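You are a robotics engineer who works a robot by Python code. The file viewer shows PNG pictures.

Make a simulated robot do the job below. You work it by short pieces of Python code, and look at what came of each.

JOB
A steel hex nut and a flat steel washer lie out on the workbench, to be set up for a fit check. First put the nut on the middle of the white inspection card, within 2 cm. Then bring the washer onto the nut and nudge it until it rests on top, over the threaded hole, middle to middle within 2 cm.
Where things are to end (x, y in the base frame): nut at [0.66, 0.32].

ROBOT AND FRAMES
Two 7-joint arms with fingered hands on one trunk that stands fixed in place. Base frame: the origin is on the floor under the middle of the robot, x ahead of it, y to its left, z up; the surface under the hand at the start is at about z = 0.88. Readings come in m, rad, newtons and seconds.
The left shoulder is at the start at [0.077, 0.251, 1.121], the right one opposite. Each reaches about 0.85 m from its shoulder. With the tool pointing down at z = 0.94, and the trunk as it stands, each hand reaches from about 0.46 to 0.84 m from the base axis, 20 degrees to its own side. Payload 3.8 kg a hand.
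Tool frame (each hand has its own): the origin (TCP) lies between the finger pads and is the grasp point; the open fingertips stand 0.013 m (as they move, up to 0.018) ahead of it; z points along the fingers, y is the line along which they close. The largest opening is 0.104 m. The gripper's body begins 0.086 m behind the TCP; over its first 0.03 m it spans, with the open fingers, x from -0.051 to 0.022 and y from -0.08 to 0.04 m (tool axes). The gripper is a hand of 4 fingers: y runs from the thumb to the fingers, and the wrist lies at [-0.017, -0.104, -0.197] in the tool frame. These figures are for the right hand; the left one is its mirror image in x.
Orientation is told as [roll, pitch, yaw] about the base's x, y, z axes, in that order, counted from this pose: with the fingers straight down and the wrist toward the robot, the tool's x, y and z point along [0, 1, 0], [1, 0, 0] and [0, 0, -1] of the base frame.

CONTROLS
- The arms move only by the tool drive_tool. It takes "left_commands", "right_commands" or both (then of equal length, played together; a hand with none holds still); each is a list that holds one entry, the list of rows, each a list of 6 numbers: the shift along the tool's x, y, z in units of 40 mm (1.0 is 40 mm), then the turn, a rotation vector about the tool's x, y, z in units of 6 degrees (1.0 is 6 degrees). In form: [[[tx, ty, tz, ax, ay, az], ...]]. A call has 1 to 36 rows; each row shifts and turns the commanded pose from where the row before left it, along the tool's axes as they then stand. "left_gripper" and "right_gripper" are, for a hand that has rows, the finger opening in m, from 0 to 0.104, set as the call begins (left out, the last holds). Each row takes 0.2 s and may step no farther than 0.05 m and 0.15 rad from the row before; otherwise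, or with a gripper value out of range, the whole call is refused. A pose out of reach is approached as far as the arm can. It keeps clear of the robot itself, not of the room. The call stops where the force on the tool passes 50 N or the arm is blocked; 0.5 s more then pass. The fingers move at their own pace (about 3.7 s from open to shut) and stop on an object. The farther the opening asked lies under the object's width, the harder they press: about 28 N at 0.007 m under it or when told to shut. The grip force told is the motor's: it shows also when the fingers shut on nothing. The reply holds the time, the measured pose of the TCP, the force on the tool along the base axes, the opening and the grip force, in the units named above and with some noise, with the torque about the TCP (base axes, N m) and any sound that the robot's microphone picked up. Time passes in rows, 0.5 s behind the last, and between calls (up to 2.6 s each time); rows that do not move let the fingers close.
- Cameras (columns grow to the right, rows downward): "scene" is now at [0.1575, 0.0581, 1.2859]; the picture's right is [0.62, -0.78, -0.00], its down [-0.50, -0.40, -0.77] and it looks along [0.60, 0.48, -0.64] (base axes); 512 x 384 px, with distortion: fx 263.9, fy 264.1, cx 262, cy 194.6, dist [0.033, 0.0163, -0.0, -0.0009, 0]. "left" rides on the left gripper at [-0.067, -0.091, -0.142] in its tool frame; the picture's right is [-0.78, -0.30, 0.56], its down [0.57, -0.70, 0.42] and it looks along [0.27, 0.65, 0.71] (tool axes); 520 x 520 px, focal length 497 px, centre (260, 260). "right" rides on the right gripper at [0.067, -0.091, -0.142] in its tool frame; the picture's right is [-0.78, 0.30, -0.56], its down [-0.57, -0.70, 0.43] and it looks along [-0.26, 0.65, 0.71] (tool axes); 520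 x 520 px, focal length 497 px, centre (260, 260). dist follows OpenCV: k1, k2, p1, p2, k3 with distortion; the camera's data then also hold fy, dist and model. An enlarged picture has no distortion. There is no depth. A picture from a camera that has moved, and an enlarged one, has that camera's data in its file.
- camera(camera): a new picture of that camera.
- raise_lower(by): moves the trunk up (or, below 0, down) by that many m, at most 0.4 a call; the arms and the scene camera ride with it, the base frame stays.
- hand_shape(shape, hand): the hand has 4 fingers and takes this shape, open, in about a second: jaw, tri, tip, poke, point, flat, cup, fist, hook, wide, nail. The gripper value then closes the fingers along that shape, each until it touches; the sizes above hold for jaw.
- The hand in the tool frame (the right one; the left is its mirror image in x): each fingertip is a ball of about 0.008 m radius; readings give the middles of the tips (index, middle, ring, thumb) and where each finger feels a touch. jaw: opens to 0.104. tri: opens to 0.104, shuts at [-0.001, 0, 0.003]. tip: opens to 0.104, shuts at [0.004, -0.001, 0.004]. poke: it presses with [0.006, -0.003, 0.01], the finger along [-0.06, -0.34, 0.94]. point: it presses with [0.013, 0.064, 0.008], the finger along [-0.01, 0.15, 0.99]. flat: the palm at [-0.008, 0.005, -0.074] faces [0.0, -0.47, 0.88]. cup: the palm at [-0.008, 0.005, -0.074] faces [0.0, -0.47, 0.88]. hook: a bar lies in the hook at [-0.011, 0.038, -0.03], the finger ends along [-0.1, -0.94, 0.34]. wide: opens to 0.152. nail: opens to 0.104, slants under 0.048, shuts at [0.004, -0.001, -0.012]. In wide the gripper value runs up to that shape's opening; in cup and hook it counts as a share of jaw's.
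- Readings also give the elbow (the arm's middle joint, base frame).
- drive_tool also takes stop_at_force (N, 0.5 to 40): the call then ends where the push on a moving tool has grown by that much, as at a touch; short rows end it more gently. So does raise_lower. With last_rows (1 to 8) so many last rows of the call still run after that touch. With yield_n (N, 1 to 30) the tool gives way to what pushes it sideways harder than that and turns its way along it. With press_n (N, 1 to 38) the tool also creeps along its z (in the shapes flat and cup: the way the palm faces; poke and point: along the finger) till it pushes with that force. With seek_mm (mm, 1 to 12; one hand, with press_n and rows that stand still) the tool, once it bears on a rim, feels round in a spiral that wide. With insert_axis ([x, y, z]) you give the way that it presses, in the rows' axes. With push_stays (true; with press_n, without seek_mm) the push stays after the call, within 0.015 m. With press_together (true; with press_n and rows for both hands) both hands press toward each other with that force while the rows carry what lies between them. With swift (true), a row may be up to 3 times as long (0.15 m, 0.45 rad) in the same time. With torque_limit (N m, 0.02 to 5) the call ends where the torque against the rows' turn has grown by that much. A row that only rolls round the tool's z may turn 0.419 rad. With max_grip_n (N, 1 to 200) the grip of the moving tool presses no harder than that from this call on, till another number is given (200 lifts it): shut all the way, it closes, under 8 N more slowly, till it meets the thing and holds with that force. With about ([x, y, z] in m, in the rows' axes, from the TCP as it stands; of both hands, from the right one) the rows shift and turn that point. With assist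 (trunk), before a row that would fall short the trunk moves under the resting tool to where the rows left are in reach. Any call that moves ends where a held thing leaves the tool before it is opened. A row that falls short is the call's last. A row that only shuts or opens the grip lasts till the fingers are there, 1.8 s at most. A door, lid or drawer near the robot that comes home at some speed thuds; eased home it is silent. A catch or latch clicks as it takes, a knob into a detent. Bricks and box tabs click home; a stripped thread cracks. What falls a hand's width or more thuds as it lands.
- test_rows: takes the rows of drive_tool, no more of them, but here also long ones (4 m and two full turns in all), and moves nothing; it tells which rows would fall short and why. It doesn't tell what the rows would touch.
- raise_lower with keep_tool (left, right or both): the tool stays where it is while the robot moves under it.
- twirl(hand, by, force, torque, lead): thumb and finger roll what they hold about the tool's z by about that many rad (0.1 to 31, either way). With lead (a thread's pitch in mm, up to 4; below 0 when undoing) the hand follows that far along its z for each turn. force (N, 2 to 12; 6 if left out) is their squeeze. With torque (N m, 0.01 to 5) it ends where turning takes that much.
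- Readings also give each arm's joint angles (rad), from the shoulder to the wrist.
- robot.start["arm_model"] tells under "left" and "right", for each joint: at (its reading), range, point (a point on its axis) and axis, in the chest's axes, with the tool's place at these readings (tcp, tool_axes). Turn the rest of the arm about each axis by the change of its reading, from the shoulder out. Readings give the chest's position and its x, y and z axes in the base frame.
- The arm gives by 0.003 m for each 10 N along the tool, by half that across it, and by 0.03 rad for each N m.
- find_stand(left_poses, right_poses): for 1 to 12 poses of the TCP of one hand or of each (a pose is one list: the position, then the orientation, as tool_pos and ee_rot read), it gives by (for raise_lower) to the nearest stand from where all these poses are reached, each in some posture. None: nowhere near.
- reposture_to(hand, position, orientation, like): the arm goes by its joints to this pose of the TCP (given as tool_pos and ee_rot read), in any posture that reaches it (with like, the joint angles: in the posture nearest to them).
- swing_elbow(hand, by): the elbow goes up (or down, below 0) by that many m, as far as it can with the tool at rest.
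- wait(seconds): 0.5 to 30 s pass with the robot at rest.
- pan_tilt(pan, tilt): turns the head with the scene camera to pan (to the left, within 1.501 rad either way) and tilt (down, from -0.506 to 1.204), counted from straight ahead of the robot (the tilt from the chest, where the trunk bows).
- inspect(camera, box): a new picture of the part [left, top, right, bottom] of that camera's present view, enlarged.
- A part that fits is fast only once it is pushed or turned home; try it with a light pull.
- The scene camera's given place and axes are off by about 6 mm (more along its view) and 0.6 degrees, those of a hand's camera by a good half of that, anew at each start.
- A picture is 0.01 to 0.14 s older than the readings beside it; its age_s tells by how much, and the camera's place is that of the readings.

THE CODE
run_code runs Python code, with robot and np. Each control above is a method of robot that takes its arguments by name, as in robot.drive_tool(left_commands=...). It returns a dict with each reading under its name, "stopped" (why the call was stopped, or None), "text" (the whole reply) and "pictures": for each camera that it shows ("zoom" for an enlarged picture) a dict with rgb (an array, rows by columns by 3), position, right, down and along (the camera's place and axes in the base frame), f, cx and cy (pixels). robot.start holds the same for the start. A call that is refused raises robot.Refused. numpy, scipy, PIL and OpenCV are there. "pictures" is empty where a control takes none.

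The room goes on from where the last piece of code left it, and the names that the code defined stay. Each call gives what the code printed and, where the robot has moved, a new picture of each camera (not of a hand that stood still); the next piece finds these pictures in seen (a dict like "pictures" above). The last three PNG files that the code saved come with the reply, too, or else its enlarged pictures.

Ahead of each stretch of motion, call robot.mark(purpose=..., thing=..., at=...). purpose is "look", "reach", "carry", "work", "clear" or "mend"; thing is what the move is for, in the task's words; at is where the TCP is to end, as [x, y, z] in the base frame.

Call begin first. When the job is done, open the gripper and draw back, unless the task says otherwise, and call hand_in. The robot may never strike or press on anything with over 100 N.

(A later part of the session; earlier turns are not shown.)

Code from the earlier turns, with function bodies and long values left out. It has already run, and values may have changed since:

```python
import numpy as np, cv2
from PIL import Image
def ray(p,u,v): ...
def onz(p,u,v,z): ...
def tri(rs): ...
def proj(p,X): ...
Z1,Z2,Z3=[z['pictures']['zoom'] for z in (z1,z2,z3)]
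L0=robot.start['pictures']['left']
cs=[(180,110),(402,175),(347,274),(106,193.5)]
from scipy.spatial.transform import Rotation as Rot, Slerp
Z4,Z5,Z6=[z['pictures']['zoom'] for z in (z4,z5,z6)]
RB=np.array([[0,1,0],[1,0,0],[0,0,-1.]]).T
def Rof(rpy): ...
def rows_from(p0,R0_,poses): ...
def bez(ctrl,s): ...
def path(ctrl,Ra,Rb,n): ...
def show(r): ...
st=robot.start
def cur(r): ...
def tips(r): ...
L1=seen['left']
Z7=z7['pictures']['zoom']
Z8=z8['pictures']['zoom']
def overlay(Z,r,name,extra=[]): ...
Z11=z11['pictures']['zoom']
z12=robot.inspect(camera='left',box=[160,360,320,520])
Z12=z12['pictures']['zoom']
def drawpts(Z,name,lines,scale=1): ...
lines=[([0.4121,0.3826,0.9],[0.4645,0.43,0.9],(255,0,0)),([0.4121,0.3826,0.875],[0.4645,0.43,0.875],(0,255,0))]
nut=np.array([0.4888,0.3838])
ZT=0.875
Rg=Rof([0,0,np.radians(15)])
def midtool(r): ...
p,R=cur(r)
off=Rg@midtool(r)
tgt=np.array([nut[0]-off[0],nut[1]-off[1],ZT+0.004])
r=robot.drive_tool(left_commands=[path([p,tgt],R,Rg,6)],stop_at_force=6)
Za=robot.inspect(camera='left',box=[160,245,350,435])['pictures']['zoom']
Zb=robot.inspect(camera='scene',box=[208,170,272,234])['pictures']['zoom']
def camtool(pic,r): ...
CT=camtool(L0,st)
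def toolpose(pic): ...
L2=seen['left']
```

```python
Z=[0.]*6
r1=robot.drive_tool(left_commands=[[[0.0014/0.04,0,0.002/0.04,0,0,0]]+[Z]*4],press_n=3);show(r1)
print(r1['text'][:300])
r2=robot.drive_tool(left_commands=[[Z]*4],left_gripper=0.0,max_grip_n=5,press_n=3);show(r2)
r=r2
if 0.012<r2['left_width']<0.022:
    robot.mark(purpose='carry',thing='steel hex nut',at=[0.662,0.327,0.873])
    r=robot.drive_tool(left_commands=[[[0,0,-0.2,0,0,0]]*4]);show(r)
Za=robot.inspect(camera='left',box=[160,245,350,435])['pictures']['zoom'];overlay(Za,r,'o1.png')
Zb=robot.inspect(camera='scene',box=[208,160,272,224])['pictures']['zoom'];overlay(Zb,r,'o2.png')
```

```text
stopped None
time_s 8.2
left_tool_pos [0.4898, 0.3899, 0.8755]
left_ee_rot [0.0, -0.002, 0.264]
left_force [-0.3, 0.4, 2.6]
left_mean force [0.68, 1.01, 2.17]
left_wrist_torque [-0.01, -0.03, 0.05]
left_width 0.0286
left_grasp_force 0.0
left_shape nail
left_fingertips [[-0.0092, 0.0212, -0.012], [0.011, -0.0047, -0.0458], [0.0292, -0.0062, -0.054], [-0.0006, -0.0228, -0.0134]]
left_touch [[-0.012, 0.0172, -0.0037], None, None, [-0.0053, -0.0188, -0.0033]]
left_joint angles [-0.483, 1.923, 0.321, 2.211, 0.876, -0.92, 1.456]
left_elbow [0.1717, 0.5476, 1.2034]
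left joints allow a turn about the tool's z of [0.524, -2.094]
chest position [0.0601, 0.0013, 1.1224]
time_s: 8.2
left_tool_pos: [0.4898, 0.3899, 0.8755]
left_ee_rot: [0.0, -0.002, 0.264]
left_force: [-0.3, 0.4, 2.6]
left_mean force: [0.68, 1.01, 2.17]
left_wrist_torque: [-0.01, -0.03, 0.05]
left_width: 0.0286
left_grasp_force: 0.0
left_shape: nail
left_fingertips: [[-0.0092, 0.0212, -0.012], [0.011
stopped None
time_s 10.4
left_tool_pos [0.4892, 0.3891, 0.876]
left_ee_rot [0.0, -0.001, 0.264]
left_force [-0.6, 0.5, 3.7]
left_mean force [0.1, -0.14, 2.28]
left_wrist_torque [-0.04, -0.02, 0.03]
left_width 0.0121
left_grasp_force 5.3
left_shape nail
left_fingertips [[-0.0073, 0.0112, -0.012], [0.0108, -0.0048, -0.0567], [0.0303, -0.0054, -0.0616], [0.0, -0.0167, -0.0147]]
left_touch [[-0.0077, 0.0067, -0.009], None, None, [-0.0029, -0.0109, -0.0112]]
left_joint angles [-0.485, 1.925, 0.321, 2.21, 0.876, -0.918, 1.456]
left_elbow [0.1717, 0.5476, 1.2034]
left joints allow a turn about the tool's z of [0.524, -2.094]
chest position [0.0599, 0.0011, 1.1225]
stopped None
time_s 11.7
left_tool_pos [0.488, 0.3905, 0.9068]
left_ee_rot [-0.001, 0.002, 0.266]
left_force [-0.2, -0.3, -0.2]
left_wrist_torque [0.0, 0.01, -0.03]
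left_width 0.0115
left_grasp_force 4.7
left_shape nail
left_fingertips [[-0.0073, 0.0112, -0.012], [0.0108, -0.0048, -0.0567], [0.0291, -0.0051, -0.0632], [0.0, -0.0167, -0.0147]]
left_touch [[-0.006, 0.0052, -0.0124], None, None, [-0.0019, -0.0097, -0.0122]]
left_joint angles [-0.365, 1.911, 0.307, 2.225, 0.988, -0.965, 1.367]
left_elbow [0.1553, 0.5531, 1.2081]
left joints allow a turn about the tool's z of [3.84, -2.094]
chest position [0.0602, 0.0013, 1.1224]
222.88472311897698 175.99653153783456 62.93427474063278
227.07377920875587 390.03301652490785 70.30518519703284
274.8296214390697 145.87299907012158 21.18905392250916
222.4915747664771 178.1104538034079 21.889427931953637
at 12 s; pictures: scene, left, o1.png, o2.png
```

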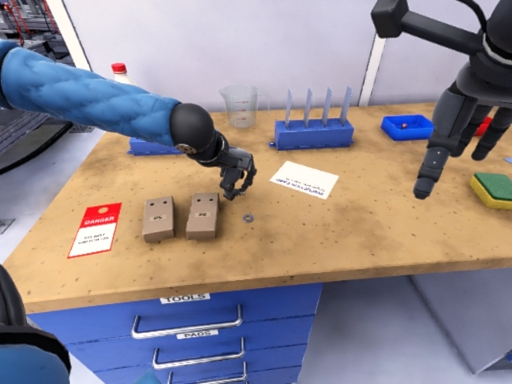

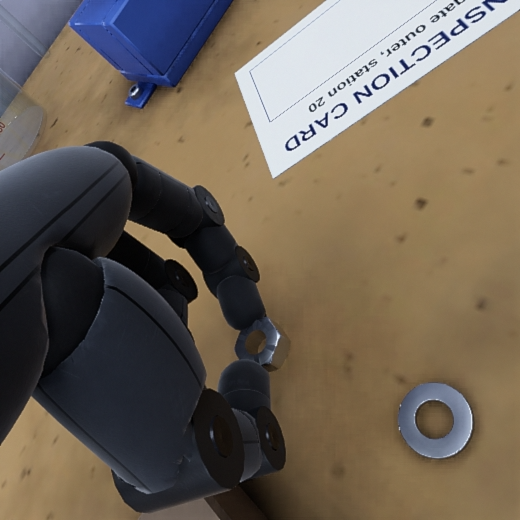

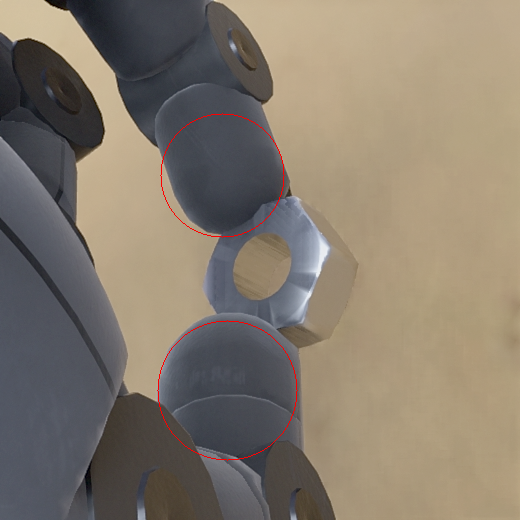

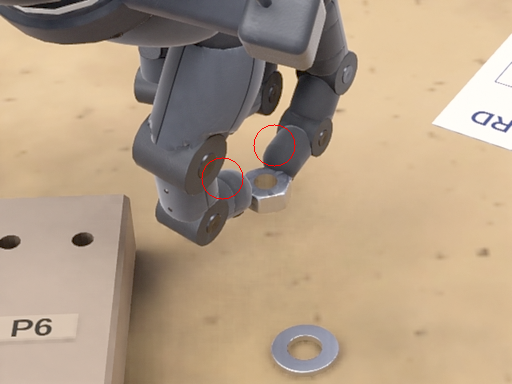

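```python
L3=seen['left'];ZT=0.879
Zw3=robot.inspect(camera='left',box=[391,375,481,465])['pictures']['zoom']
p,R=cur(r)
nut_tool=np.array([-0.004,-0.002,-0.007])
card=np.array([0.661,0.323])
off=Rg@nut_tool
tgt=np.array([card[0]-off[0],card[1]-off[1],0.883]);print(tgt)
robot.mark(purpose='carry',thing='steel hex nut',at=[tgt[0],tgt[1],0.876])
rows=path([p,p+[0.04,-0.015,0.03],tgt+[0,0,0.06],tgt],R,Rg,11)
r=robot.drive_tool(left_commands=[rows]);show(r)
if r['stopped'] is None and r['left_width']>0.009:
    p,R=cur(r)
    dz=(p[2]-0.8752)/5
    r=robot.drive_tool(left_commands=[[[0,0,dz/0.04,0,0,0]]*5],stop_at_force=2);show(r)
Za=robot.inspect(camera='left',box=[160,245,350,435])['pictures']['zoom'];overlay(Za,r,'o1.png')
Zb=robot.inspect(camera='scene',box=[272,145,336,209])['pictures']['zoom'];overlay(Zb,r,'o2.png')
```

```text
[0.6619 0.3274 0.883 ]
stopped stopped in row 11 (left hand): the held thing left the tool; the commanded pose is now the measured one
time_s 14.3
left_tool_pos [0.6626, 0.3266, 0.8803]
left_ee_rot [-0.001, 0.002, 0.266]
left_force [0.1, 0.4, -0.4]
left_wrist_torque [-0.02, -0.01, 0.02]
left_width 0.0033
left_grasp_force 0.0
left_shape nail
left_fingertips [[-0.0075, 0.0068, -0.0125], [0.0105, -0.0041, -0.0491], [0.0302, -0.0078, -0.0559], [-0.0014, -0.0128, -0.0133]]
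left_joint angles [-0.935, 2.463, 0.672, 1.566, 1.255, -0.73, 1.353]
left_elbow [0.3206, 0.4369, 1.2204]
left joints allow a turn about the tool's z of [0.349, -0.698]
chest position [0.062, 0.0006, 1.1221]
255.2372853123696 207.05304574643614 63.09333204997778
259.9369981623637 361.975268921021 67.66979520777632
268.09033571470604 151.41911773987852 18.52219493193721
241.44615119740442 170.89853274072777 18.864660264011167
at 14 s; pictures: scene, left, o1.png, o2.png
```

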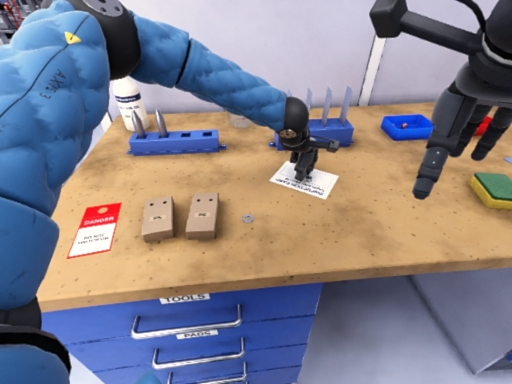

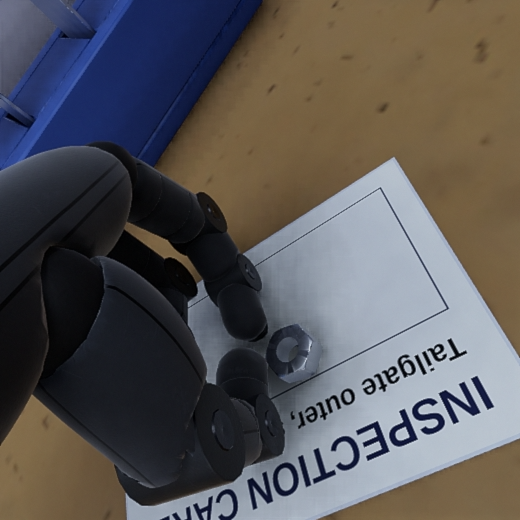

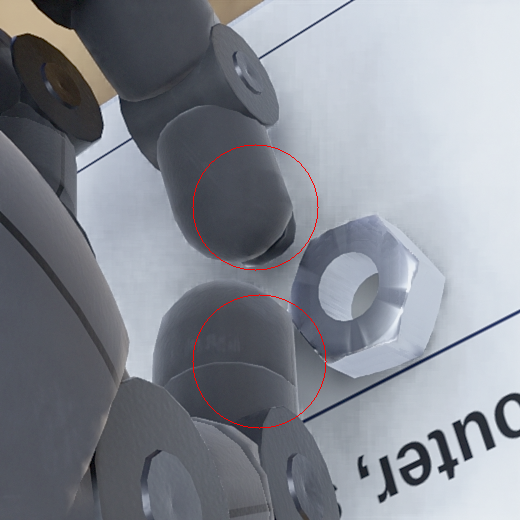

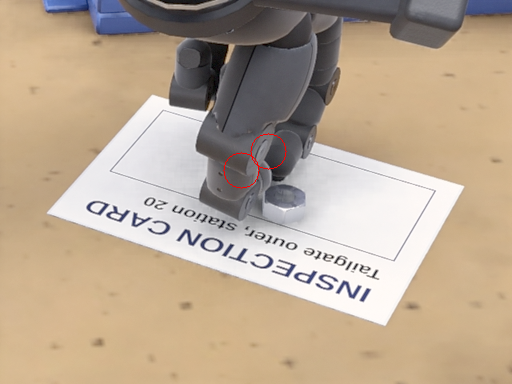

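```python
print(r['text'])
Zc=robot.inspect(camera='scene',box=[272,145,336,209])['pictures']['zoom']
Zd=robot.inspect(camera='left',box=[250,308,340,398])['pictures']['zoom']
L4=robot.camera(camera='left')['pictures']['left']
cc=[onz(Zc,*a,0.879) for a in [(152,95.5),(464.5,186),(386,325.5),(47.5,214)]];print(cc,np.mean(cc,0))
print('start',np.mean([onz(Z3,*a,0.879) for a in cs],0))
n_s=onz(Zc,285,196,0.887);print('nut scene',n_s,n_s-np.mean(cc,0))
print('nut hand',onz(Za,349,286,0.887),toolpose(Za)[0],toolpose(Zd)[0],toolpose(L4)[0])
print('corner hand',onz(L4,394,157,0.879))
```

```text
time_s: 14.3
left_tool_pos: [0.6626, 0.3266, 0.8803]
left_ee_rot: [-0.001, 0.002, 0.266]
left_force: [0.1, 0.4, -0.4]
left_wrist_torque: [-0.02, -0.01, 0.02]
left_width: 0.0033
left_grasp_force: 0.0
left_shape: nail
left_fingertips: [[-0.0075, 0.0068, -0.0125], [0.0105, -0.0041, -0.0491], [0.0302, -0.0078, -0.0559], [-0.0014, -0.0128, -0.0133]]
left_joint angles: [-0.935, 2.463, 0.672, 1.566, 1.255, -0.73, 1.353]
left_elbow: [0.3206, 0.4369, 1.2204]
right_tool_pos: [0.5097, 0.0699, 1.0996]
right_ee_rot: [-0.003, 0.001, 0.002]
right_force: [0.2, -0.3, -0.3]
right_wrist_torque: [0.02, -0.03, -0.02]
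right_width: 0.1035
right_grasp_force: 0.1
right_shape: jaw
right_fingertips: [[0.0124, 0.0595, 0.0028], [-0.0111, 0.0593, 0.0034], [-0.0352, 0.0588, -0.0002], [0.0005, -0.0596, 0.0007]]
right_joint angles: [2.166, 0.066, -1.501, 1.585, -1.775, 1.628, -1.639]
right_elbow: [0.3682, -0.2441, 1.2633]
left joints allow a turn about the tool's z of: [0.349, -0.698]
trunk travel left (down, up): [-0.273, 0.483]
chest position: [0.062, 0.0006, 1.1221]
chest axes: [[0.9878, -0.0002, -0.1555], [0.0, 1.0, -0.0012], [0.1555, 0.0012, 0.9878]]
head pan, tilt: [0.674, 0.695]
stopped in row 11 (left hand): the held thing left the tool; the commanded pose is now the measured one
[array([0.6947, 0.397 , 0.879 ]), array([0.7196, 0.2499, 0.879 ]), array([0.6158, 0.2324, 0.879 ]), array([0.591 , 0.3794, 0.879 ])] [0.6552 0.3147 0.879 ]
start [0.6558 0.3148 0.879 ]
nut scene [0.6549 0.3022 0.887 ] [-0.0004 -0.0125  0.008 ]
nut hand [0.6594 0.3123 0.887 ] [0.6623 0.3257 0.8829] [0.6623 0.3257 0.8829] [0.6623 0.3257 0.8829]
corner hand [0.7234 0.2614 0.879 ]
at 14 s; pictures: 035_zoom.png, 036_zoom.png
```

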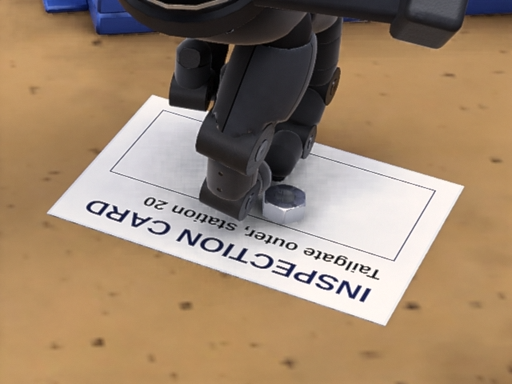

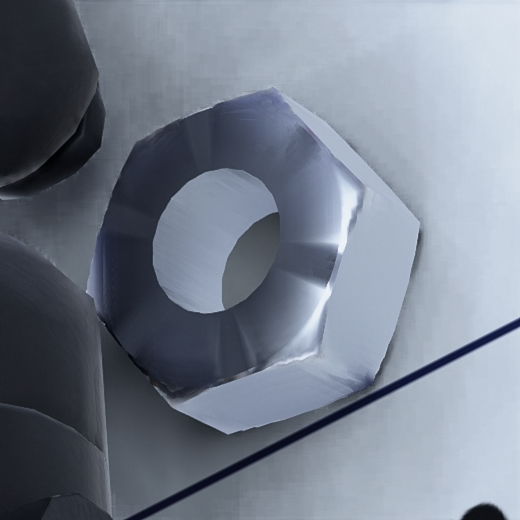

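```python
from scipy.optimize import least_squares
Image.fromarray(Zw3['rgb']).save('o1.png')
def full(Zp,u,v): return np.array([260+(u-Zp['cx'])/Zp['f']*497.2,260+(v-Zp['cy'])/Zp['f']*497.2])
V=[onz(Zd,*a,0.886) for a in [(275,87),(365,187),(320,355),(172,401),(87,293),(133,146)]]
print('nut corners',[ (round(np.linalg.norm(V[i]-V[i+3]),4),round(np.degrees(np.arctan2(*(V[i]-V[i+3])[1::-1])))) for i in range(3)],np.mean(V,0))
reads=[([0.4084,0.4368,1.1423],[-0.003,0,0]),([0.4887,0.388,0.9158],[0.003,-0.002,0.069]),([0.4882,0.3879,0.8798],[-0.001,0.001,0.261]),([0.488,0.3905,0.9068],[-0.001,0.002,0.266]),([0.6626,0.3266,0.8803],[-0.001,0.002,0.266])]
pics=[L0,L1,L2,L3,L4]
cts=[camtool(P,{'left_tool_pos':a,'left_ee_rot':b}) for P,(a,b) in zip(pics,reads)]
print(np.array([c['position'] for c in cts]))
CT={k:np.mean([c[k] for c in cts],0) for k in cts[0]};print(CT)
def washer_edges(Zp):
    im=Zp['rgb'].astype(float);m=((im[...,2]-im[...,0])>-8).astype(np.uint8)
    m=cv2.morphologyEx(m,cv2.MORPH_OPEN,np.ones((3,3),np.uint8))
    cn,_=cv2.findContours(m,cv2.RETR_LIST,cv2.CHAIN_APPROX_NONE)
    cn=sorted(cn,key=lambda c:-cv2.contourArea(c))[:2]
    return [c[:,0,:].astype(float)+0.5 for c in cn]
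def circ(P):
    A=np.c_[2*P[:,:2],np.ones(len(P))];s=np.linalg.lstsq(A,(P[:,:2]**2).sum(1),rcond=None)[0]
    R=np.sqrt(s[2]+s[0]**2+s[1]**2);return s[:2],R,np.std(np.linalg.norm(P[:,:2]-s[:2],axis=1))
for Zp in (Z8,Zw3):
    for e in washer_edges(Zp):
        c,Rr,sd=circ(np.array([onz(Zp,u,v,0.8815) for u,v in e[::5]]));print(c,2*Rr,sd,full(Zp,*proj(Zp,[*c,0.8815])))
```

```text
nut corners [(np.float64(0.0192), -29), (np.float64(0.0191), -88), (np.float64(0.0195), -147)] [0.6595 0.3125 0.886 ]
[[-0.0668 -0.0901 -0.1407]
 [-0.0674 -0.0902 -0.1406]
 [-0.0669 -0.0889 -0.1425]
 [-0.0675 -0.0911 -0.1392]
 [-0.067  -0.0911 -0.1433]]
{'position': array([-0.0671, -0.0903, -0.1412]), 'right': array([-0.7751, -0.2966,  0.5579]), 'down': array([ 0.5735, -0.701 ,  0.4241]), 'along': array([0.2653, 0.6486, 0.7134])}
[0.4601 0.3408] 0.023470925884778608 2.914621539453081e-05 [446.2217 396.7007]
[0.4602 0.3408] 0.01230558388276919 2.1047887733414377e-05 [446.0752 396.6224]
[0.4595 0.3412] 0.023214707521289894 2.763147402619963e-05 [433.987  418.9944]
[0.4595 0.3413] 0.01217423579676791 2.0819889914396058e-05 [433.8209 418.9232]
at 14 s; pictures: o1.png
```

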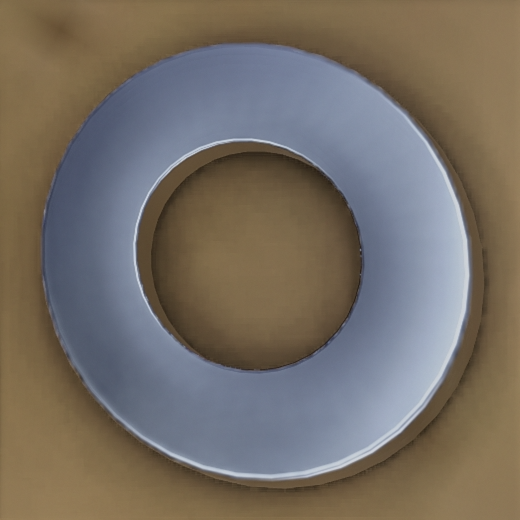

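```python
Rt0=np.array([CT['right'],CT['down'],CT['along']]).T;Rt0=Rot.from_matrix(Rt0).as_matrix()
tipobs=[((239.4,287.0),[-0.0082,0.0211,-0.0106]),((252.2,401.8),[-0.0006,-0.0228,-0.0134]),((243.3,309.3),[-0.0073,0.0112,-0.012]),((243.3,384.9),[0,-0.0167,-0.0147]),((246.2,319.9),[-0.0075,0.0068,-0.0125]),((242.6,372.5),[-0.0014,-0.0128,-0.0133])]
lm={'w':[0.46,0.341,0.8815],'n':[0.489,0.384,0.887],'n2':[0.66,0.312,0.8873],'c0':[0.70,0.407,0.8793],'c1':[0.724,0.26,0.8793],'c3':[0.597,0.389,0.8793],'c2':[0.621,0.243,0.8793]}
obs=[(0,'n',full(Z2,171,225)),(0,'c0',full(Z5,87,308)),(0,'c1',full(Z5,333,75)),(0,'c2',full(Z5,514,175)),(0,'c3',full(Z5,223.5,438)),
(1,'n',full(Z7,238.5,260)),(1,'w',(446.15,396.66)),(1,'c0',(196,122)),(1,'c3',(250,209)),(1,'c2',(475,9)),
(2,'n',(160+273/2.7368,245+290/2.7368)),(2,'w',(401,405)),(2,'c0',(207.5,46)),(2,'c3',(242,151)),
(3,'w',(433.9,418.96)),(3,'c0',(234,73)),(3,'c3',(273,178.5)),(4,'n2',full(Zd,217,241)),(4,'c1',(394,157))]
views=[(toolpose(P),(np.array(a),Rof(b))) for P,(a,b) in zip(pics,reads)]
def solve():
    names=list(lm);nv=len(views)
    def unpack(x):
        pc=CT['position']+x[:3];Rc=Rot.from_rotvec(x[3:6]).as_matrix()@Rt0
        T=[((v[0][0]+v[1][0])/2+x[6+6*i:9+6*i],Rot.from_rotvec(x[9+6*i:12+6*i]).as_matrix()@Rot.from_matrix([v[0][1],v[1][1]]).mean().as_matrix()) for i,v in enumerate(views)]
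        Lm={n:np.array(lm[n])+x[6+6*nv+3*j:9+6*nv+3*j] for j,n in enumerate(names)}
        return pc,Rc,T,Lm
    def res(x):
        pc,Rc,T,Lm=unpack(x);o=[x[:3]/0.003,x[3:6]/0.006]
        pr=lambda Xt:(lambda q:260+497.2*q[:2]/q[2])(Rc.T@(Xt-pc))
        for i in range(nv): o+=[x[6+6*i:9+6*i]/0.0006,x[9+6*i:12+6*i]/0.0015]
        for n in names: o.append([(Lm[n][2]-lm[n][2])/0.0008])
        for uv,X in tipobs: o.append((pr(np.array(X))-uv)/3.0)
        for i,n,uv in obs: o.append((pr(T[i][1].T@(Lm[n]-T[i][0]))-uv)/0.8)
        return np.concatenate(o)
    s=least_squares(res,np.zeros(6+6*nv+3*len(names)),x_scale=0.001);print('cost',s.cost,'cam',s.x[:6]);return unpack(s.x)
pc,Rc,T,Lm=solve();print(Lm);print([t[0] for t in T]);print('card',np.mean([Lm[k] for k in('c0','c1','c2','c3')],0))
def toolcam(Zp):
    return {'position':pc,'right':Rc[:,0],'down':Rc[:,1],'along':Rc[:,2],'f':Zp['f'],'cx':Zp['cx'],'cy':Zp['cy'],'rgb':Zp['rgb']}
print('nut in hand',[onz(toolcam(L3),160+262/2.7368,245+267/2.7368,z) for z in(-0.011,-0.012,-0.013)])
```

```text
cost 5.978948115707294 cam [-0.0023 -0.0027 -0.0012  0.0024 -0.0003 -0.0025]
{'w': array([0.4579, 0.3392, 0.8816]), 'n': array([0.4859, 0.3813, 0.8872]), 'n2': array([0.6569, 0.3092, 0.8873]), 'c0': array([0.6957, 0.4043, 0.8792]), 'c1': array([0.7209, 0.2587, 0.8793]), 'c3': array([0.5931, 0.3865, 0.8791]), 'c2': array([0.6177, 0.2412, 0.8791])}
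[array([0.408 , 0.4373, 1.1418]), array([0.4893, 0.3882, 0.9156]), array([0.4886, 0.3881, 0.8804]), array([0.488 , 0.3897, 0.9061]), array([0.6621, 0.3264, 0.8812])]
card [0.6569 0.3227 0.8792]
nut in hand [array([-0.0074, -0.0034, -0.011 ]), array([-0.0079, -0.0041, -0.012 ]), array([-0.0084, -0.0047, -0.013 ])]
at 14 s; pictures: none, as the robot has not moved
```

```python
p=T[4][0].copy();R=T[4][1]
W=Lm['w'];gp=np.array([-0.004,-0.001,0])
off=Rg@gp
tgt=np.array([W[0]-off[0]+0.0003,W[1]-off[1]+0.0003,0.883]);print(tgt)
robot.mark(purpose='reach',thing='flat steel washer',at=tgt.tolist())
rows=path([p,p+[0,0.006,0.06],tgt+[0,0,0.06],tgt],R,Rg,13)
r=robot.drive_tool(left_commands=[rows],left_gripper=0.034);show(r);print(tips(r),np.mean(tips(r),0))
Za=robot.inspect(camera='left',box=[165,245,355,435])['pictures']['zoom']
def overlay_t(Zp,r,name,extra=[]):
    C=toolcam(Zp);im=np.ascontiguousarray((255*(Zp['rgb']/255.)**0.6).astype(np.uint8));Tt=np.array(r['left_fingertips'])
    for t in (Tt[0],Tt[3]):
        u,v=proj(C,t);cv2.circle(im,(int(u),int(v)),int(0.008*C['f']/((t-pc)@C['along'])),(255,0,0),1)
    for X in extra:
        u,v=proj(C,X);cv2.drawMarker(im,(int(u),int(v)),(0,255,0),cv2.MARKER_CROSS,12,1)
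    Image.fromarray(im).save(name)
zw=(r['left_tool_pos'][2]+toolpose(Za)[0][2]+0.883)/3-0.8815;print(toolpose(Za)[0],zw)
overlay_t(Za,r,'o1.png',[[-0.004,-0.001,zw]])
Zb=robot.inspect(camera='scene',box=[216,180,280,244])['pictures']['zoom'];overlay(Zb,r,'o2.png')
Zc=robot.inspect(camera='scene',box=[272,145,336,209])['pictures']['zoom'];Image.fromarray(Zc['rgb']).save('o3.png')
for e in washer_edges(Za):
    c,Rr,sd=circ(np.array([onz(toolcam(Za),u,v,zw) for u,v in e[::3]]));print(c,2*Rr,sd)
```

```text
[0.4581 0.3436 0.883 ]
stopped None
time_s 17.3
left_tool_pos [0.4572, 0.3439, 0.8825]
left_ee_rot [-0.001, 0.002, 0.266]
left_force [0.9, 0.1, 0.9]
left_wrist_torque [0.02, -0.02, -0.01]
left_width 0.0343
left_grasp_force 0.2
left_shape nail
left_fingertips [[-0.0086, 0.0237, -0.0118], [0.0114, -0.0032, -0.0456], [0.0299, -0.0072, -0.054], [-0.0009, -0.0257, -0.0128]]
left_joint angles [-0.536, 1.946, 0.414, 2.379, 0.834, -1.065, 1.607]
left_elbow [0.1815, 0.5498, 1.2026]
left joints allow a turn about the tool's z of [0.873, -1.745]
chest position [0.0605, 0.001, 1.1231]
(array([0.4823, 0.3419, 0.8943]), array([0.4327, 0.3363, 0.8954])) [0.4575 0.3391 0.8948]
[0.4579 0.3442 0.8832] 0.0014000244650779203
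287.6959691806161 149.14948441762525 21.81362951234392
207.48939593773238 229.1811509484254 23.127737717269426
[0.0251 0.0266] 0.06310322608894267 0.01150963734355723
[-0.0013 -0.0093] 0.031445093390693624 0.004900314092245099
at 17 s; pictures: scene, left, o1.png, o2.png, o3.png
```

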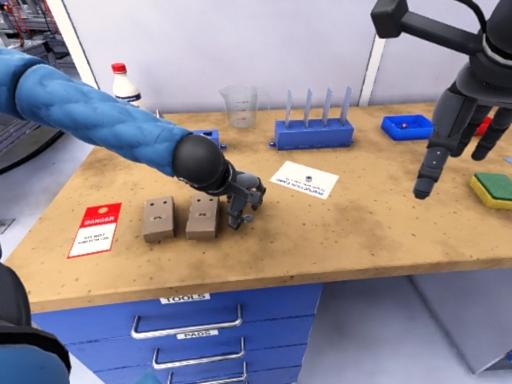

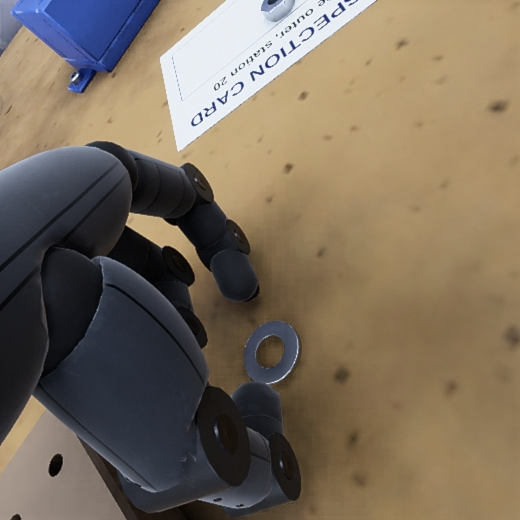

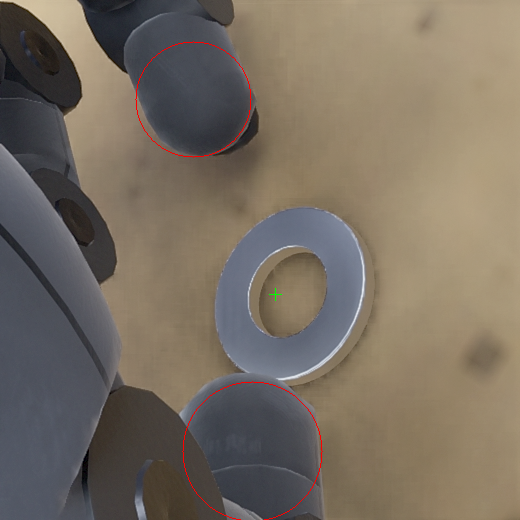

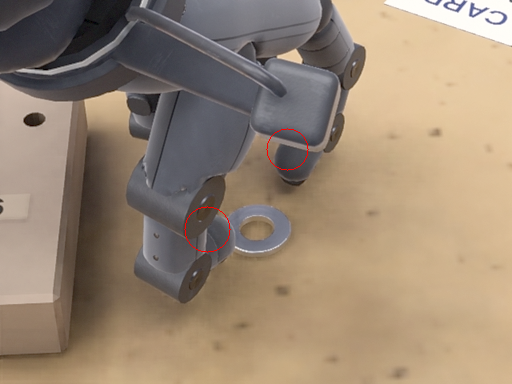

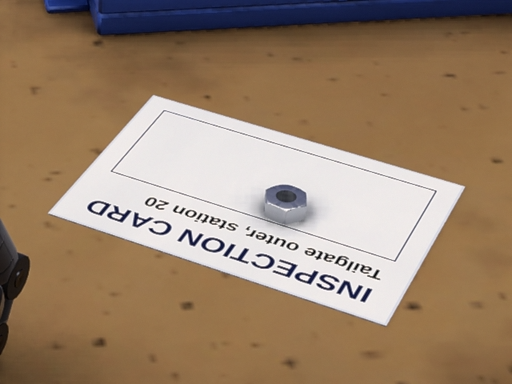

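```python
print([onz(toolcam(Za),288,291.5,z) for z in(0.0004,0.0014,0.0024,0.0034)])
r=robot.drive_tool(left_commands=[[[-0.0008/0.04,-0.0003/0.04,0.0025/0.04,0,0,0],[-0.0006/0.04,-0.0002/0.04,0.002/0.04,0,0,0]]+[Z]*4],press_n=3,push_stays=True);show(r)
Za=robot.inspect(camera='left',box=[180,260,340,420])['pictures']['zoom']
overlay_t(Za,r,'o1.png',[[-0.004,-0.001,-0.006]]+[t for t in r.get('left_touch',[]) if t is not None])
```

```text
[array([-0.0062, -0.0023,  0.0004]), array([-0.0058, -0.0016,  0.0014]), array([-0.0053, -0.001 ,  0.0024]), array([-0.0049, -0.0004,  0.0034])]
stopped None
time_s 18.6
left_tool_pos [0.4582, 0.3424, 0.8753]
left_ee_rot [-0.001, -0.002, 0.261]
left_force [-0.4, -1.4, 2.2]
left_mean force [0.2, -0.58, 1.93]
left_still pressing with 3
left_wrist_torque [-0.01, -0.07, -0.03]
left_width 0.0342
left_grasp_force 0.0
left_shape nail
left_fingertips [[-0.0086, 0.0237, -0.0118], [0.0114, -0.0032, -0.0456], [0.0299, -0.0072, -0.054], [-0.0009, -0.0257, -0.0128]]
left_touch [[-0.0131, 0.0191, -0.0052], None, None, [-0.0035, -0.0216, -0.0041]]
left_joint angles [-0.567, 1.955, 0.417, 2.377, 0.799, -1.054, 1.635]
left_elbow [0.1824, 0.544, 1.2036]
left joints allow a turn about the tool's z of [0.698, -1.745]
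chest position [0.0604, 0.0006, 1.1231]
at 19 s; pictures: scene, left, o1.png
```

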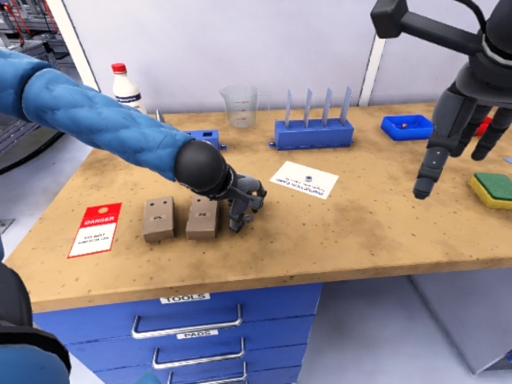

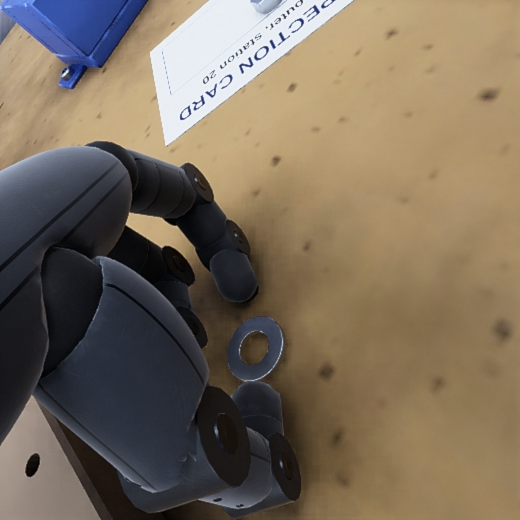

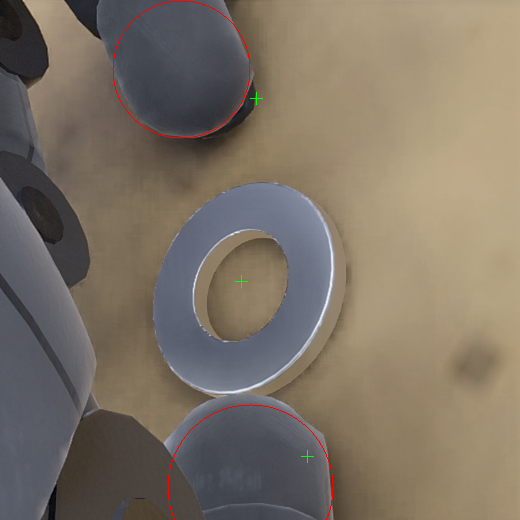

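```python
r=robot.drive_tool(left_commands=[[Z]*3],left_gripper=0.0,max_grip_n=5,press_n=3);show(r);rc=r
Zg=robot.inspect(camera='left',box=[180,260,340,420])['pictures']['zoom'];overlay_t(Zg,r,'o1.png',[[-0.004,-0.001,-0.006]])
if 0.008<r['left_width']<0.028 and r['left_grasp_force']>3:
    robot.mark(purpose='carry',thing='flat steel washer',at=[0.657,0.314,0.885])
    r=robot.drive_tool(left_commands=[[[0,0,-0.2,0,0,0]]*3]);show(r)
Za=robot.inspect(camera='left',box=[180,260,340,420])['pictures']['zoom'];overlay_t(Za,r,'o2.png',[[-0.004,-0.001,-0.006]])
Zb=robot.inspect(camera='scene',box=[216,175,280,239])['pictures']['zoom'];overlay(Zb,r,'o3.png')
```

```text
stopped None
time_s 20.7
left_tool_pos [0.4579, 0.3423, 0.8756]
left_ee_rot [-0.001, 0.0, 0.263]
left_force [0.6, -0.3, 5.0]
left_mean force [0.29, -0.24, 3.49]
left_wrist_torque [-0.04, 0.01, -0.02]
left_width 0.0182
left_grasp_force 4.6
left_shape nail
left_fingertips [[-0.0091, 0.015, -0.0118], [0.0107, -0.0027, -0.054], [0.0297, -0.0063, -0.0617], [-0.0002, -0.0186, -0.0129]]
left_touch [[-0.0071, 0.0096, -0.0063], None, None, [-0.0022, -0.0141, -0.0052]]
left_joint angles [-0.567, 1.957, 0.417, 2.377, 0.803, -1.058, 1.639]
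left_elbow [0.1824, 0.544, 1.2036]
left joints allow a turn about the tool's z of [0.698, -1.745]
chest position [0.0603, 0.0007, 1.1231]
stopped None
time_s 21.8
left_tool_pos [0.4573, 0.3423, 0.8982]
left_ee_rot [0.0, 0.002, 0.262]
left_force [0.3, 0.3, -0.1]
left_wrist_torque [0.01, -0.01, 0.01]
left_width 0.0177
left_grasp_force 4.7
left_shape nail
left_fingertips [[-0.0091, 0.015, -0.0118], [0.0108, -0.0036, -0.0562], [0.0298, -0.0051, -0.0627], [-0.0002, -0.0186, -0.0129]]
left_touch [[-0.0066, 0.0099, -0.006], None, None, [-0.0006, -0.013, -0.0048]]
left_joint angles [-0.483, 1.95, 0.421, 2.388, 0.895, -1.082, 1.578]
left_elbow [0.1759, 0.5455, 1.208]
left joints allow a turn about the tool's z of [4.014, -1.745]
chest position [0.0605, 0.0009, 1.1231]
281.1922042691239 163.72547546163258 22.447797523312158
215.8521395846294 214.12005443559872 23.339643244320317
at 22 s; pictures: scene, left, o1.png, o2.png, o3.png
```

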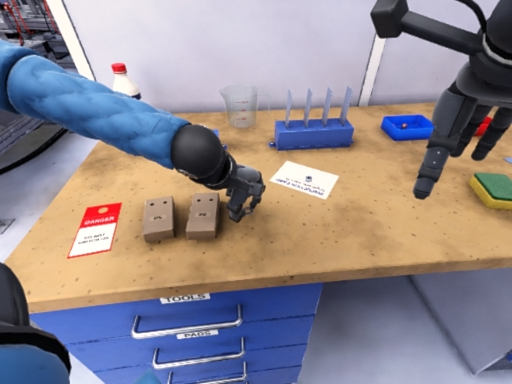

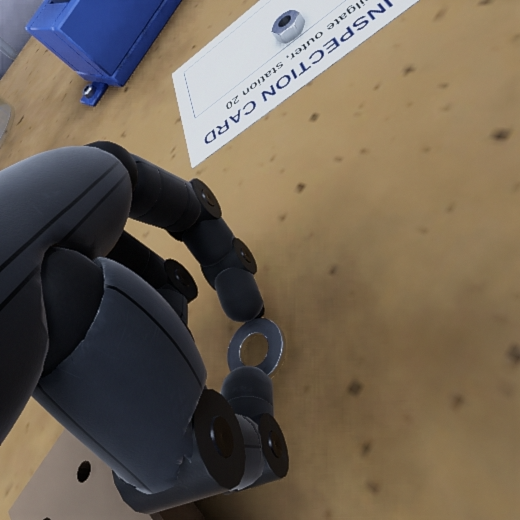

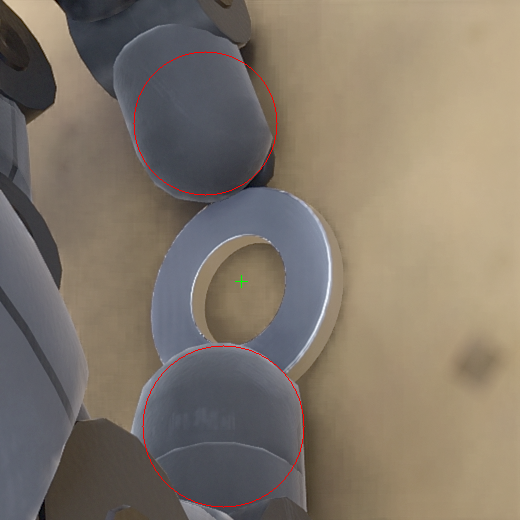

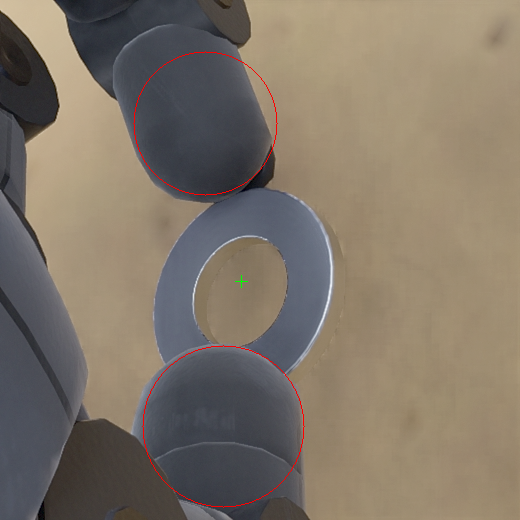

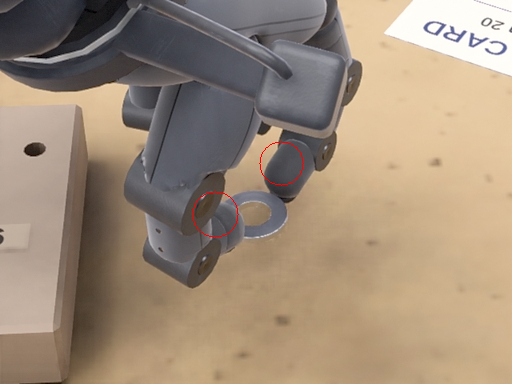

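```python
def est(r,pic):
    a,A=cur(r);b,B=toolpose(pic);return (a+b)/2,Rot.from_matrix([A,B]).mean().as_matrix()
p,R=est(r,Za);print(p)
wt=onz(toolcam(Za),241,292,-0.006);print('washer in tool',wt)
Zn=robot.inspect(camera='left',box=[243,0,333,90])['pictures']['zoom'];pn,Rn_=p,R;Image.fromarray(Zn['rgb']).save('o1.png')
N=np.array([0.6572,0.3092]);off=Rg@wt
tgt=np.array([N[0]-off[0],N[1]-off[1],0.891]);print(tgt)
robot.mark(purpose='carry',thing='flat steel washer',at=[tgt[0],tgt[1],0.884])
rows=path([p,p+[0.05,-0.007,0.012],tgt+[-0.01,0.001,0.025],tgt],R,Rg,13)
r=robot.drive_tool(left_commands=[rows]);show(r)
Za=robot.inspect(camera='left',box=[205,295,315,405])['pictures']['zoom']
p,R=est(r,Za);print(p)
overlay_t(Za,r,'o2.png',[wt,[wt[0],wt[1],p[2]-0.8873]])
Zb=robot.inspect(camera='scene',box=[272,145,336,209])['pictures']['zoom'];Image.fromarray(Zb['rgb'][100:280,170:410]).resize((960,720),Image.BICUBIC).save('o3.png')
```

```text
[0.4578 0.3416 0.8985]
washer in tool [-0.0035 -0.0021 -0.006 ]
[0.6583 0.3132 0.891 ]
stopped None
time_s 24.6
left_tool_pos [0.6571, 0.314, 0.8931]
left_ee_rot [-0.004, -0.002, 0.26]
left_force [-0.5, 0.1, 0.7]
left_wrist_torque [0.0, -0.01, -0.03]
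left_width 0.0179
left_grasp_force 5.4
left_shape nail
left_fingertips [[-0.0091, 0.015, -0.0118], [0.0108, -0.0036, -0.0562], [0.0301, -0.0053, -0.0632], [-0.0013, -0.0195, -0.0134]]
left_touch [[-0.0067, 0.0105, -0.0051], None, None, [-0.0001, -0.0137, -0.0051]]
left_joint angles [-0.895, 2.484, 0.656, 1.604, 1.257, -0.74, 1.395]
left_elbow [0.3194, 0.4334, 1.2313]
left joints allow a turn about the tool's z of [0.524, -0.698]
chest position [0.0623, 0.001, 1.1228]
[0.6573 0.3133 0.8926]
at 25 s; pictures: scene, left, o1.png, o2.png, o3.png
```

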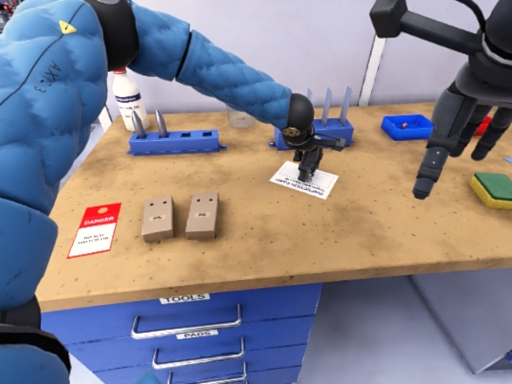

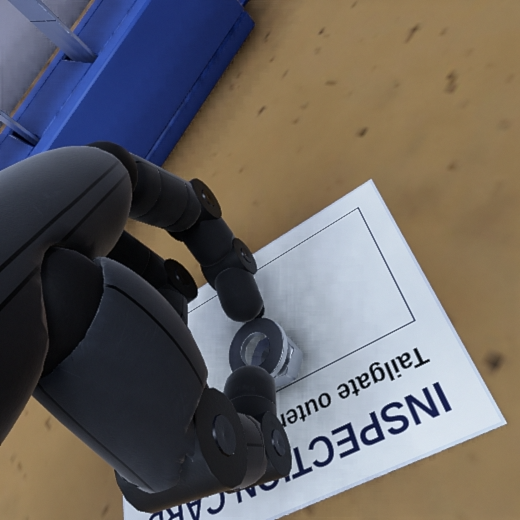

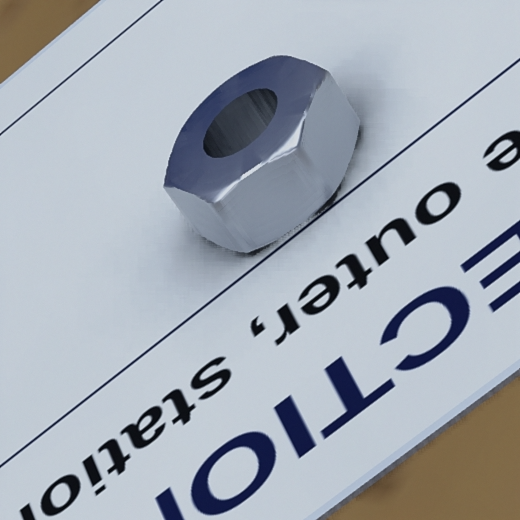

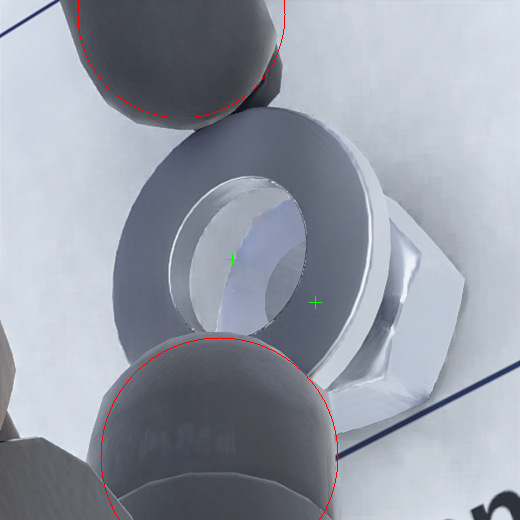

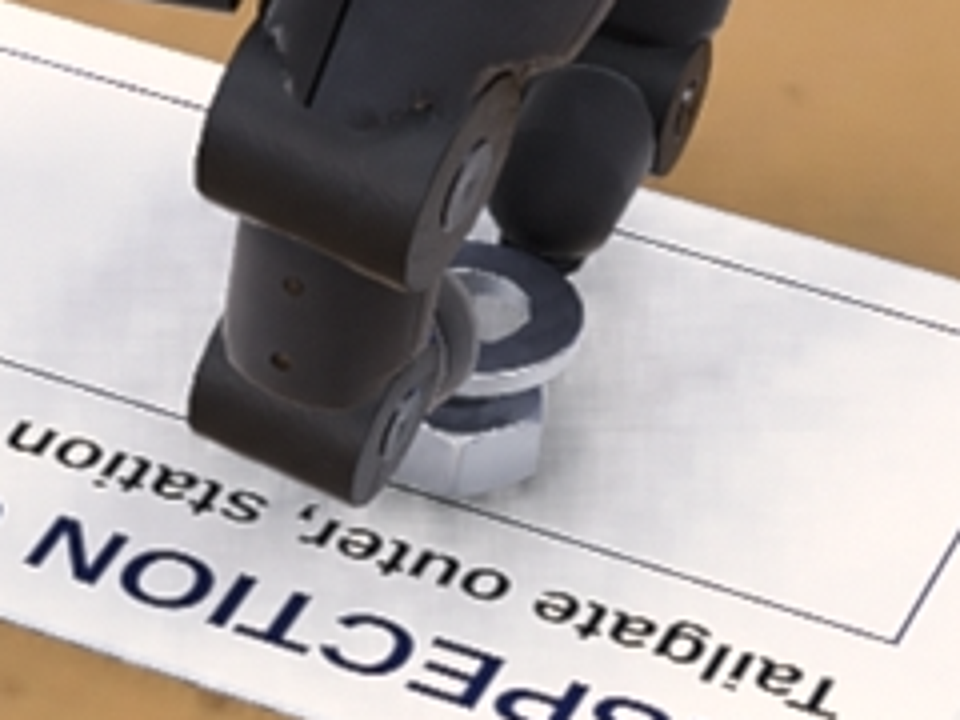

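```python
rows=[[0,0.0003/0.04,0.0025/0.04,0,0,0]]*2+[[0,0,0.0015/0.04,0,0,0]]+[[0,0,0.001/0.04,0,0,0]]*2+[[0,0,0.0006/0.04,0,0,0]]
r=robot.drive_tool(left_commands=[rows],stop_at_force=1.5);show(r)
Za=robot.inspect(camera='left',box=[205,295,315,405])['pictures']['zoom']
p,R=est(r,Za);print(p)
overlay_t(Za,r,'o2.png',[wt,[wt[0],wt[1],p[2]-0.8873]])
Zb=robot.inspect(camera='scene',box=[272,145,336,209])['pictures']['zoom'];Image.fromarray(Zb['rgb'][100:280,170:410]).resize((960,720),Image.BICUBIC).save('o3.png')
```

```text
stopped stopped in row 6 (left hand): the force on the tool changed by as much as was asked; the commanded pose now lies on the row's line, as far along as the tool got
time_s 26.3
left_tool_pos [0.6601, 0.3136, 0.8851]
left_ee_rot [-0.002, -0.002, 0.26]
left_force [-0.1, 0.2, 0.3]
left_wrist_torque [-0.02, -0.01, 0.02]
left_width 0.0179
left_grasp_force 5.0
left_shape nail
left_fingertips [[-0.0091, 0.015, -0.0118], [0.0108, -0.0036, -0.0562], [0.0301, -0.0053, -0.0632], [-0.0013, -0.0195, -0.0134]]
left_touch [[-0.0072, 0.0097, -0.0052], None, None, [-0.0007, -0.0142, -0.006]]
left_joint angles [-0.913, 2.491, 0.654, 1.595, 1.243, -0.731, 1.41]
left_elbow [0.3216, 0.433, 1.2294]
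left joints allow a turn about the tool's z of [0.349, -0.698]
chest position [0.0622, 0.001, 1.1228]
[0.6596 0.3125 0.8851]
at 26 s; pictures: scene, left, o2.png, o3.png
```

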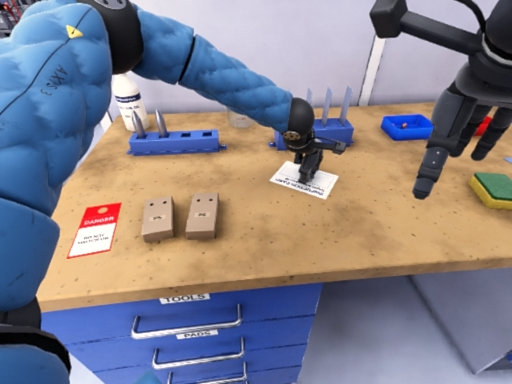

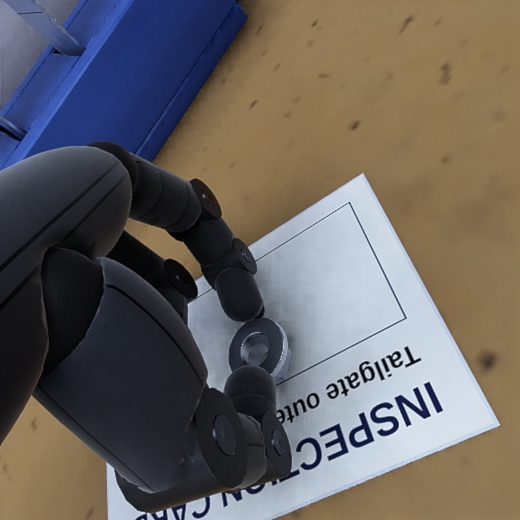

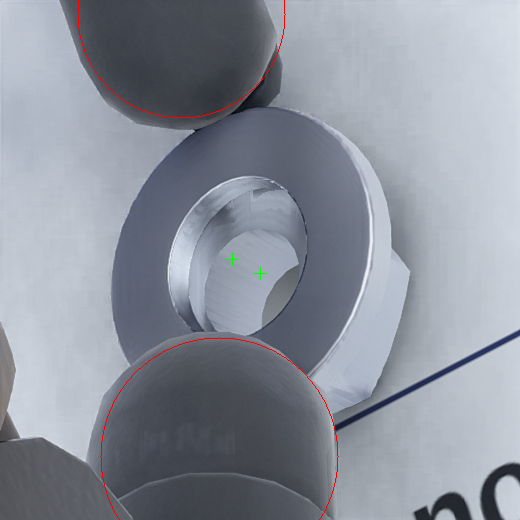

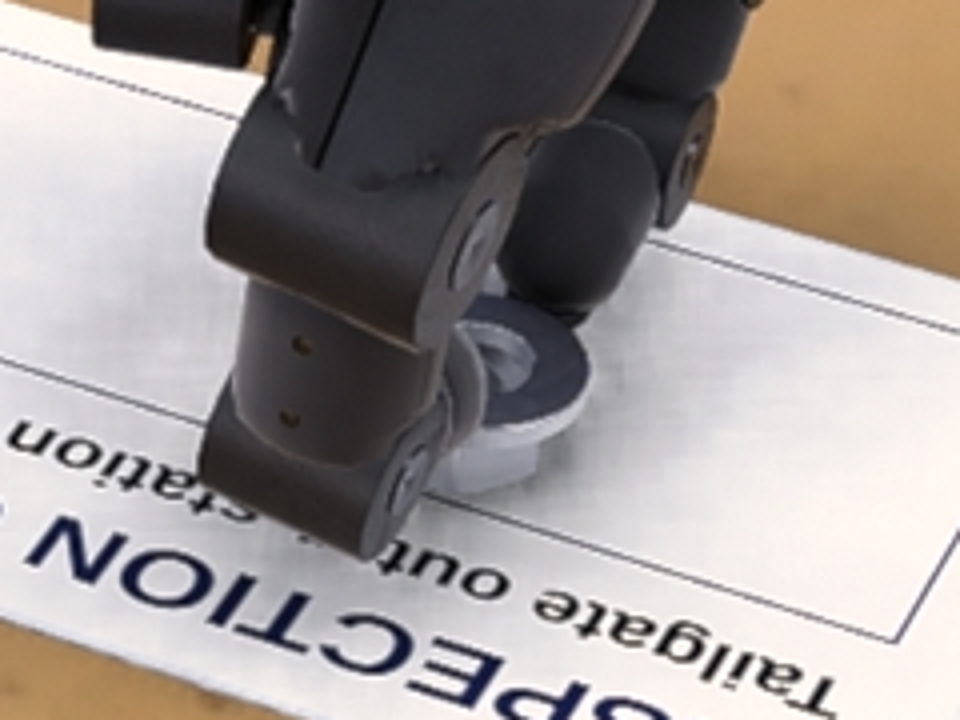

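```python
robot.mark(purpose='work',thing='flat steel washer',at=[0.658,0.313,0.885])
r=robot.drive_tool(left_commands=[[[0.0003/0.04,-0.0007/0.04,0,0,0,0]]*2]);show(r)
Za=robot.inspect(camera='left',box=[205,295,315,405])['pictures']['zoom']
p,R=est(r,Za);print(p)
overlay_t(Za,r,'o2.png')
Zb=robot.inspect(camera='scene',box=[272,145,336,209])['pictures']['zoom'];Image.fromarray(Zb['rgb'][100:280,170:410]).resize((960,720),Image.BICUBIC).save('o3.png')
```

```text
stopped None
time_s 26.9
left_tool_pos [0.6572, 0.3131, 0.8851]
left_ee_rot [-0.004, -0.004, 0.26]
left_force [0.6, -0.4, 1.0]
left_wrist_torque [0.01, 0.03, -0.01]
left_width 0.0179
left_grasp_force 4.4
left_shape nail
left_fingertips [[-0.0091, 0.015, -0.0118], [0.0108, -0.0036, -0.0562], [0.0301, -0.0053, -0.0632], [-0.0013, -0.0195, -0.0134]]
left_touch [[-0.0071, 0.0097, -0.0054], None, None, [-0.0016, -0.0144, -0.0063]]
left_joint angles [-0.911, 2.487, 0.653, 1.6, 1.236, -0.731, 1.414]
left_elbow [0.3203, 0.4329, 1.2287]
left joints allow a turn about the tool's z of [0.349, -0.698]
chest position [0.0622, 0.001, 1.1229]
[0.6579 0.3137 0.8854]
at 27 s; pictures: scene, o2.png, o3.png
```

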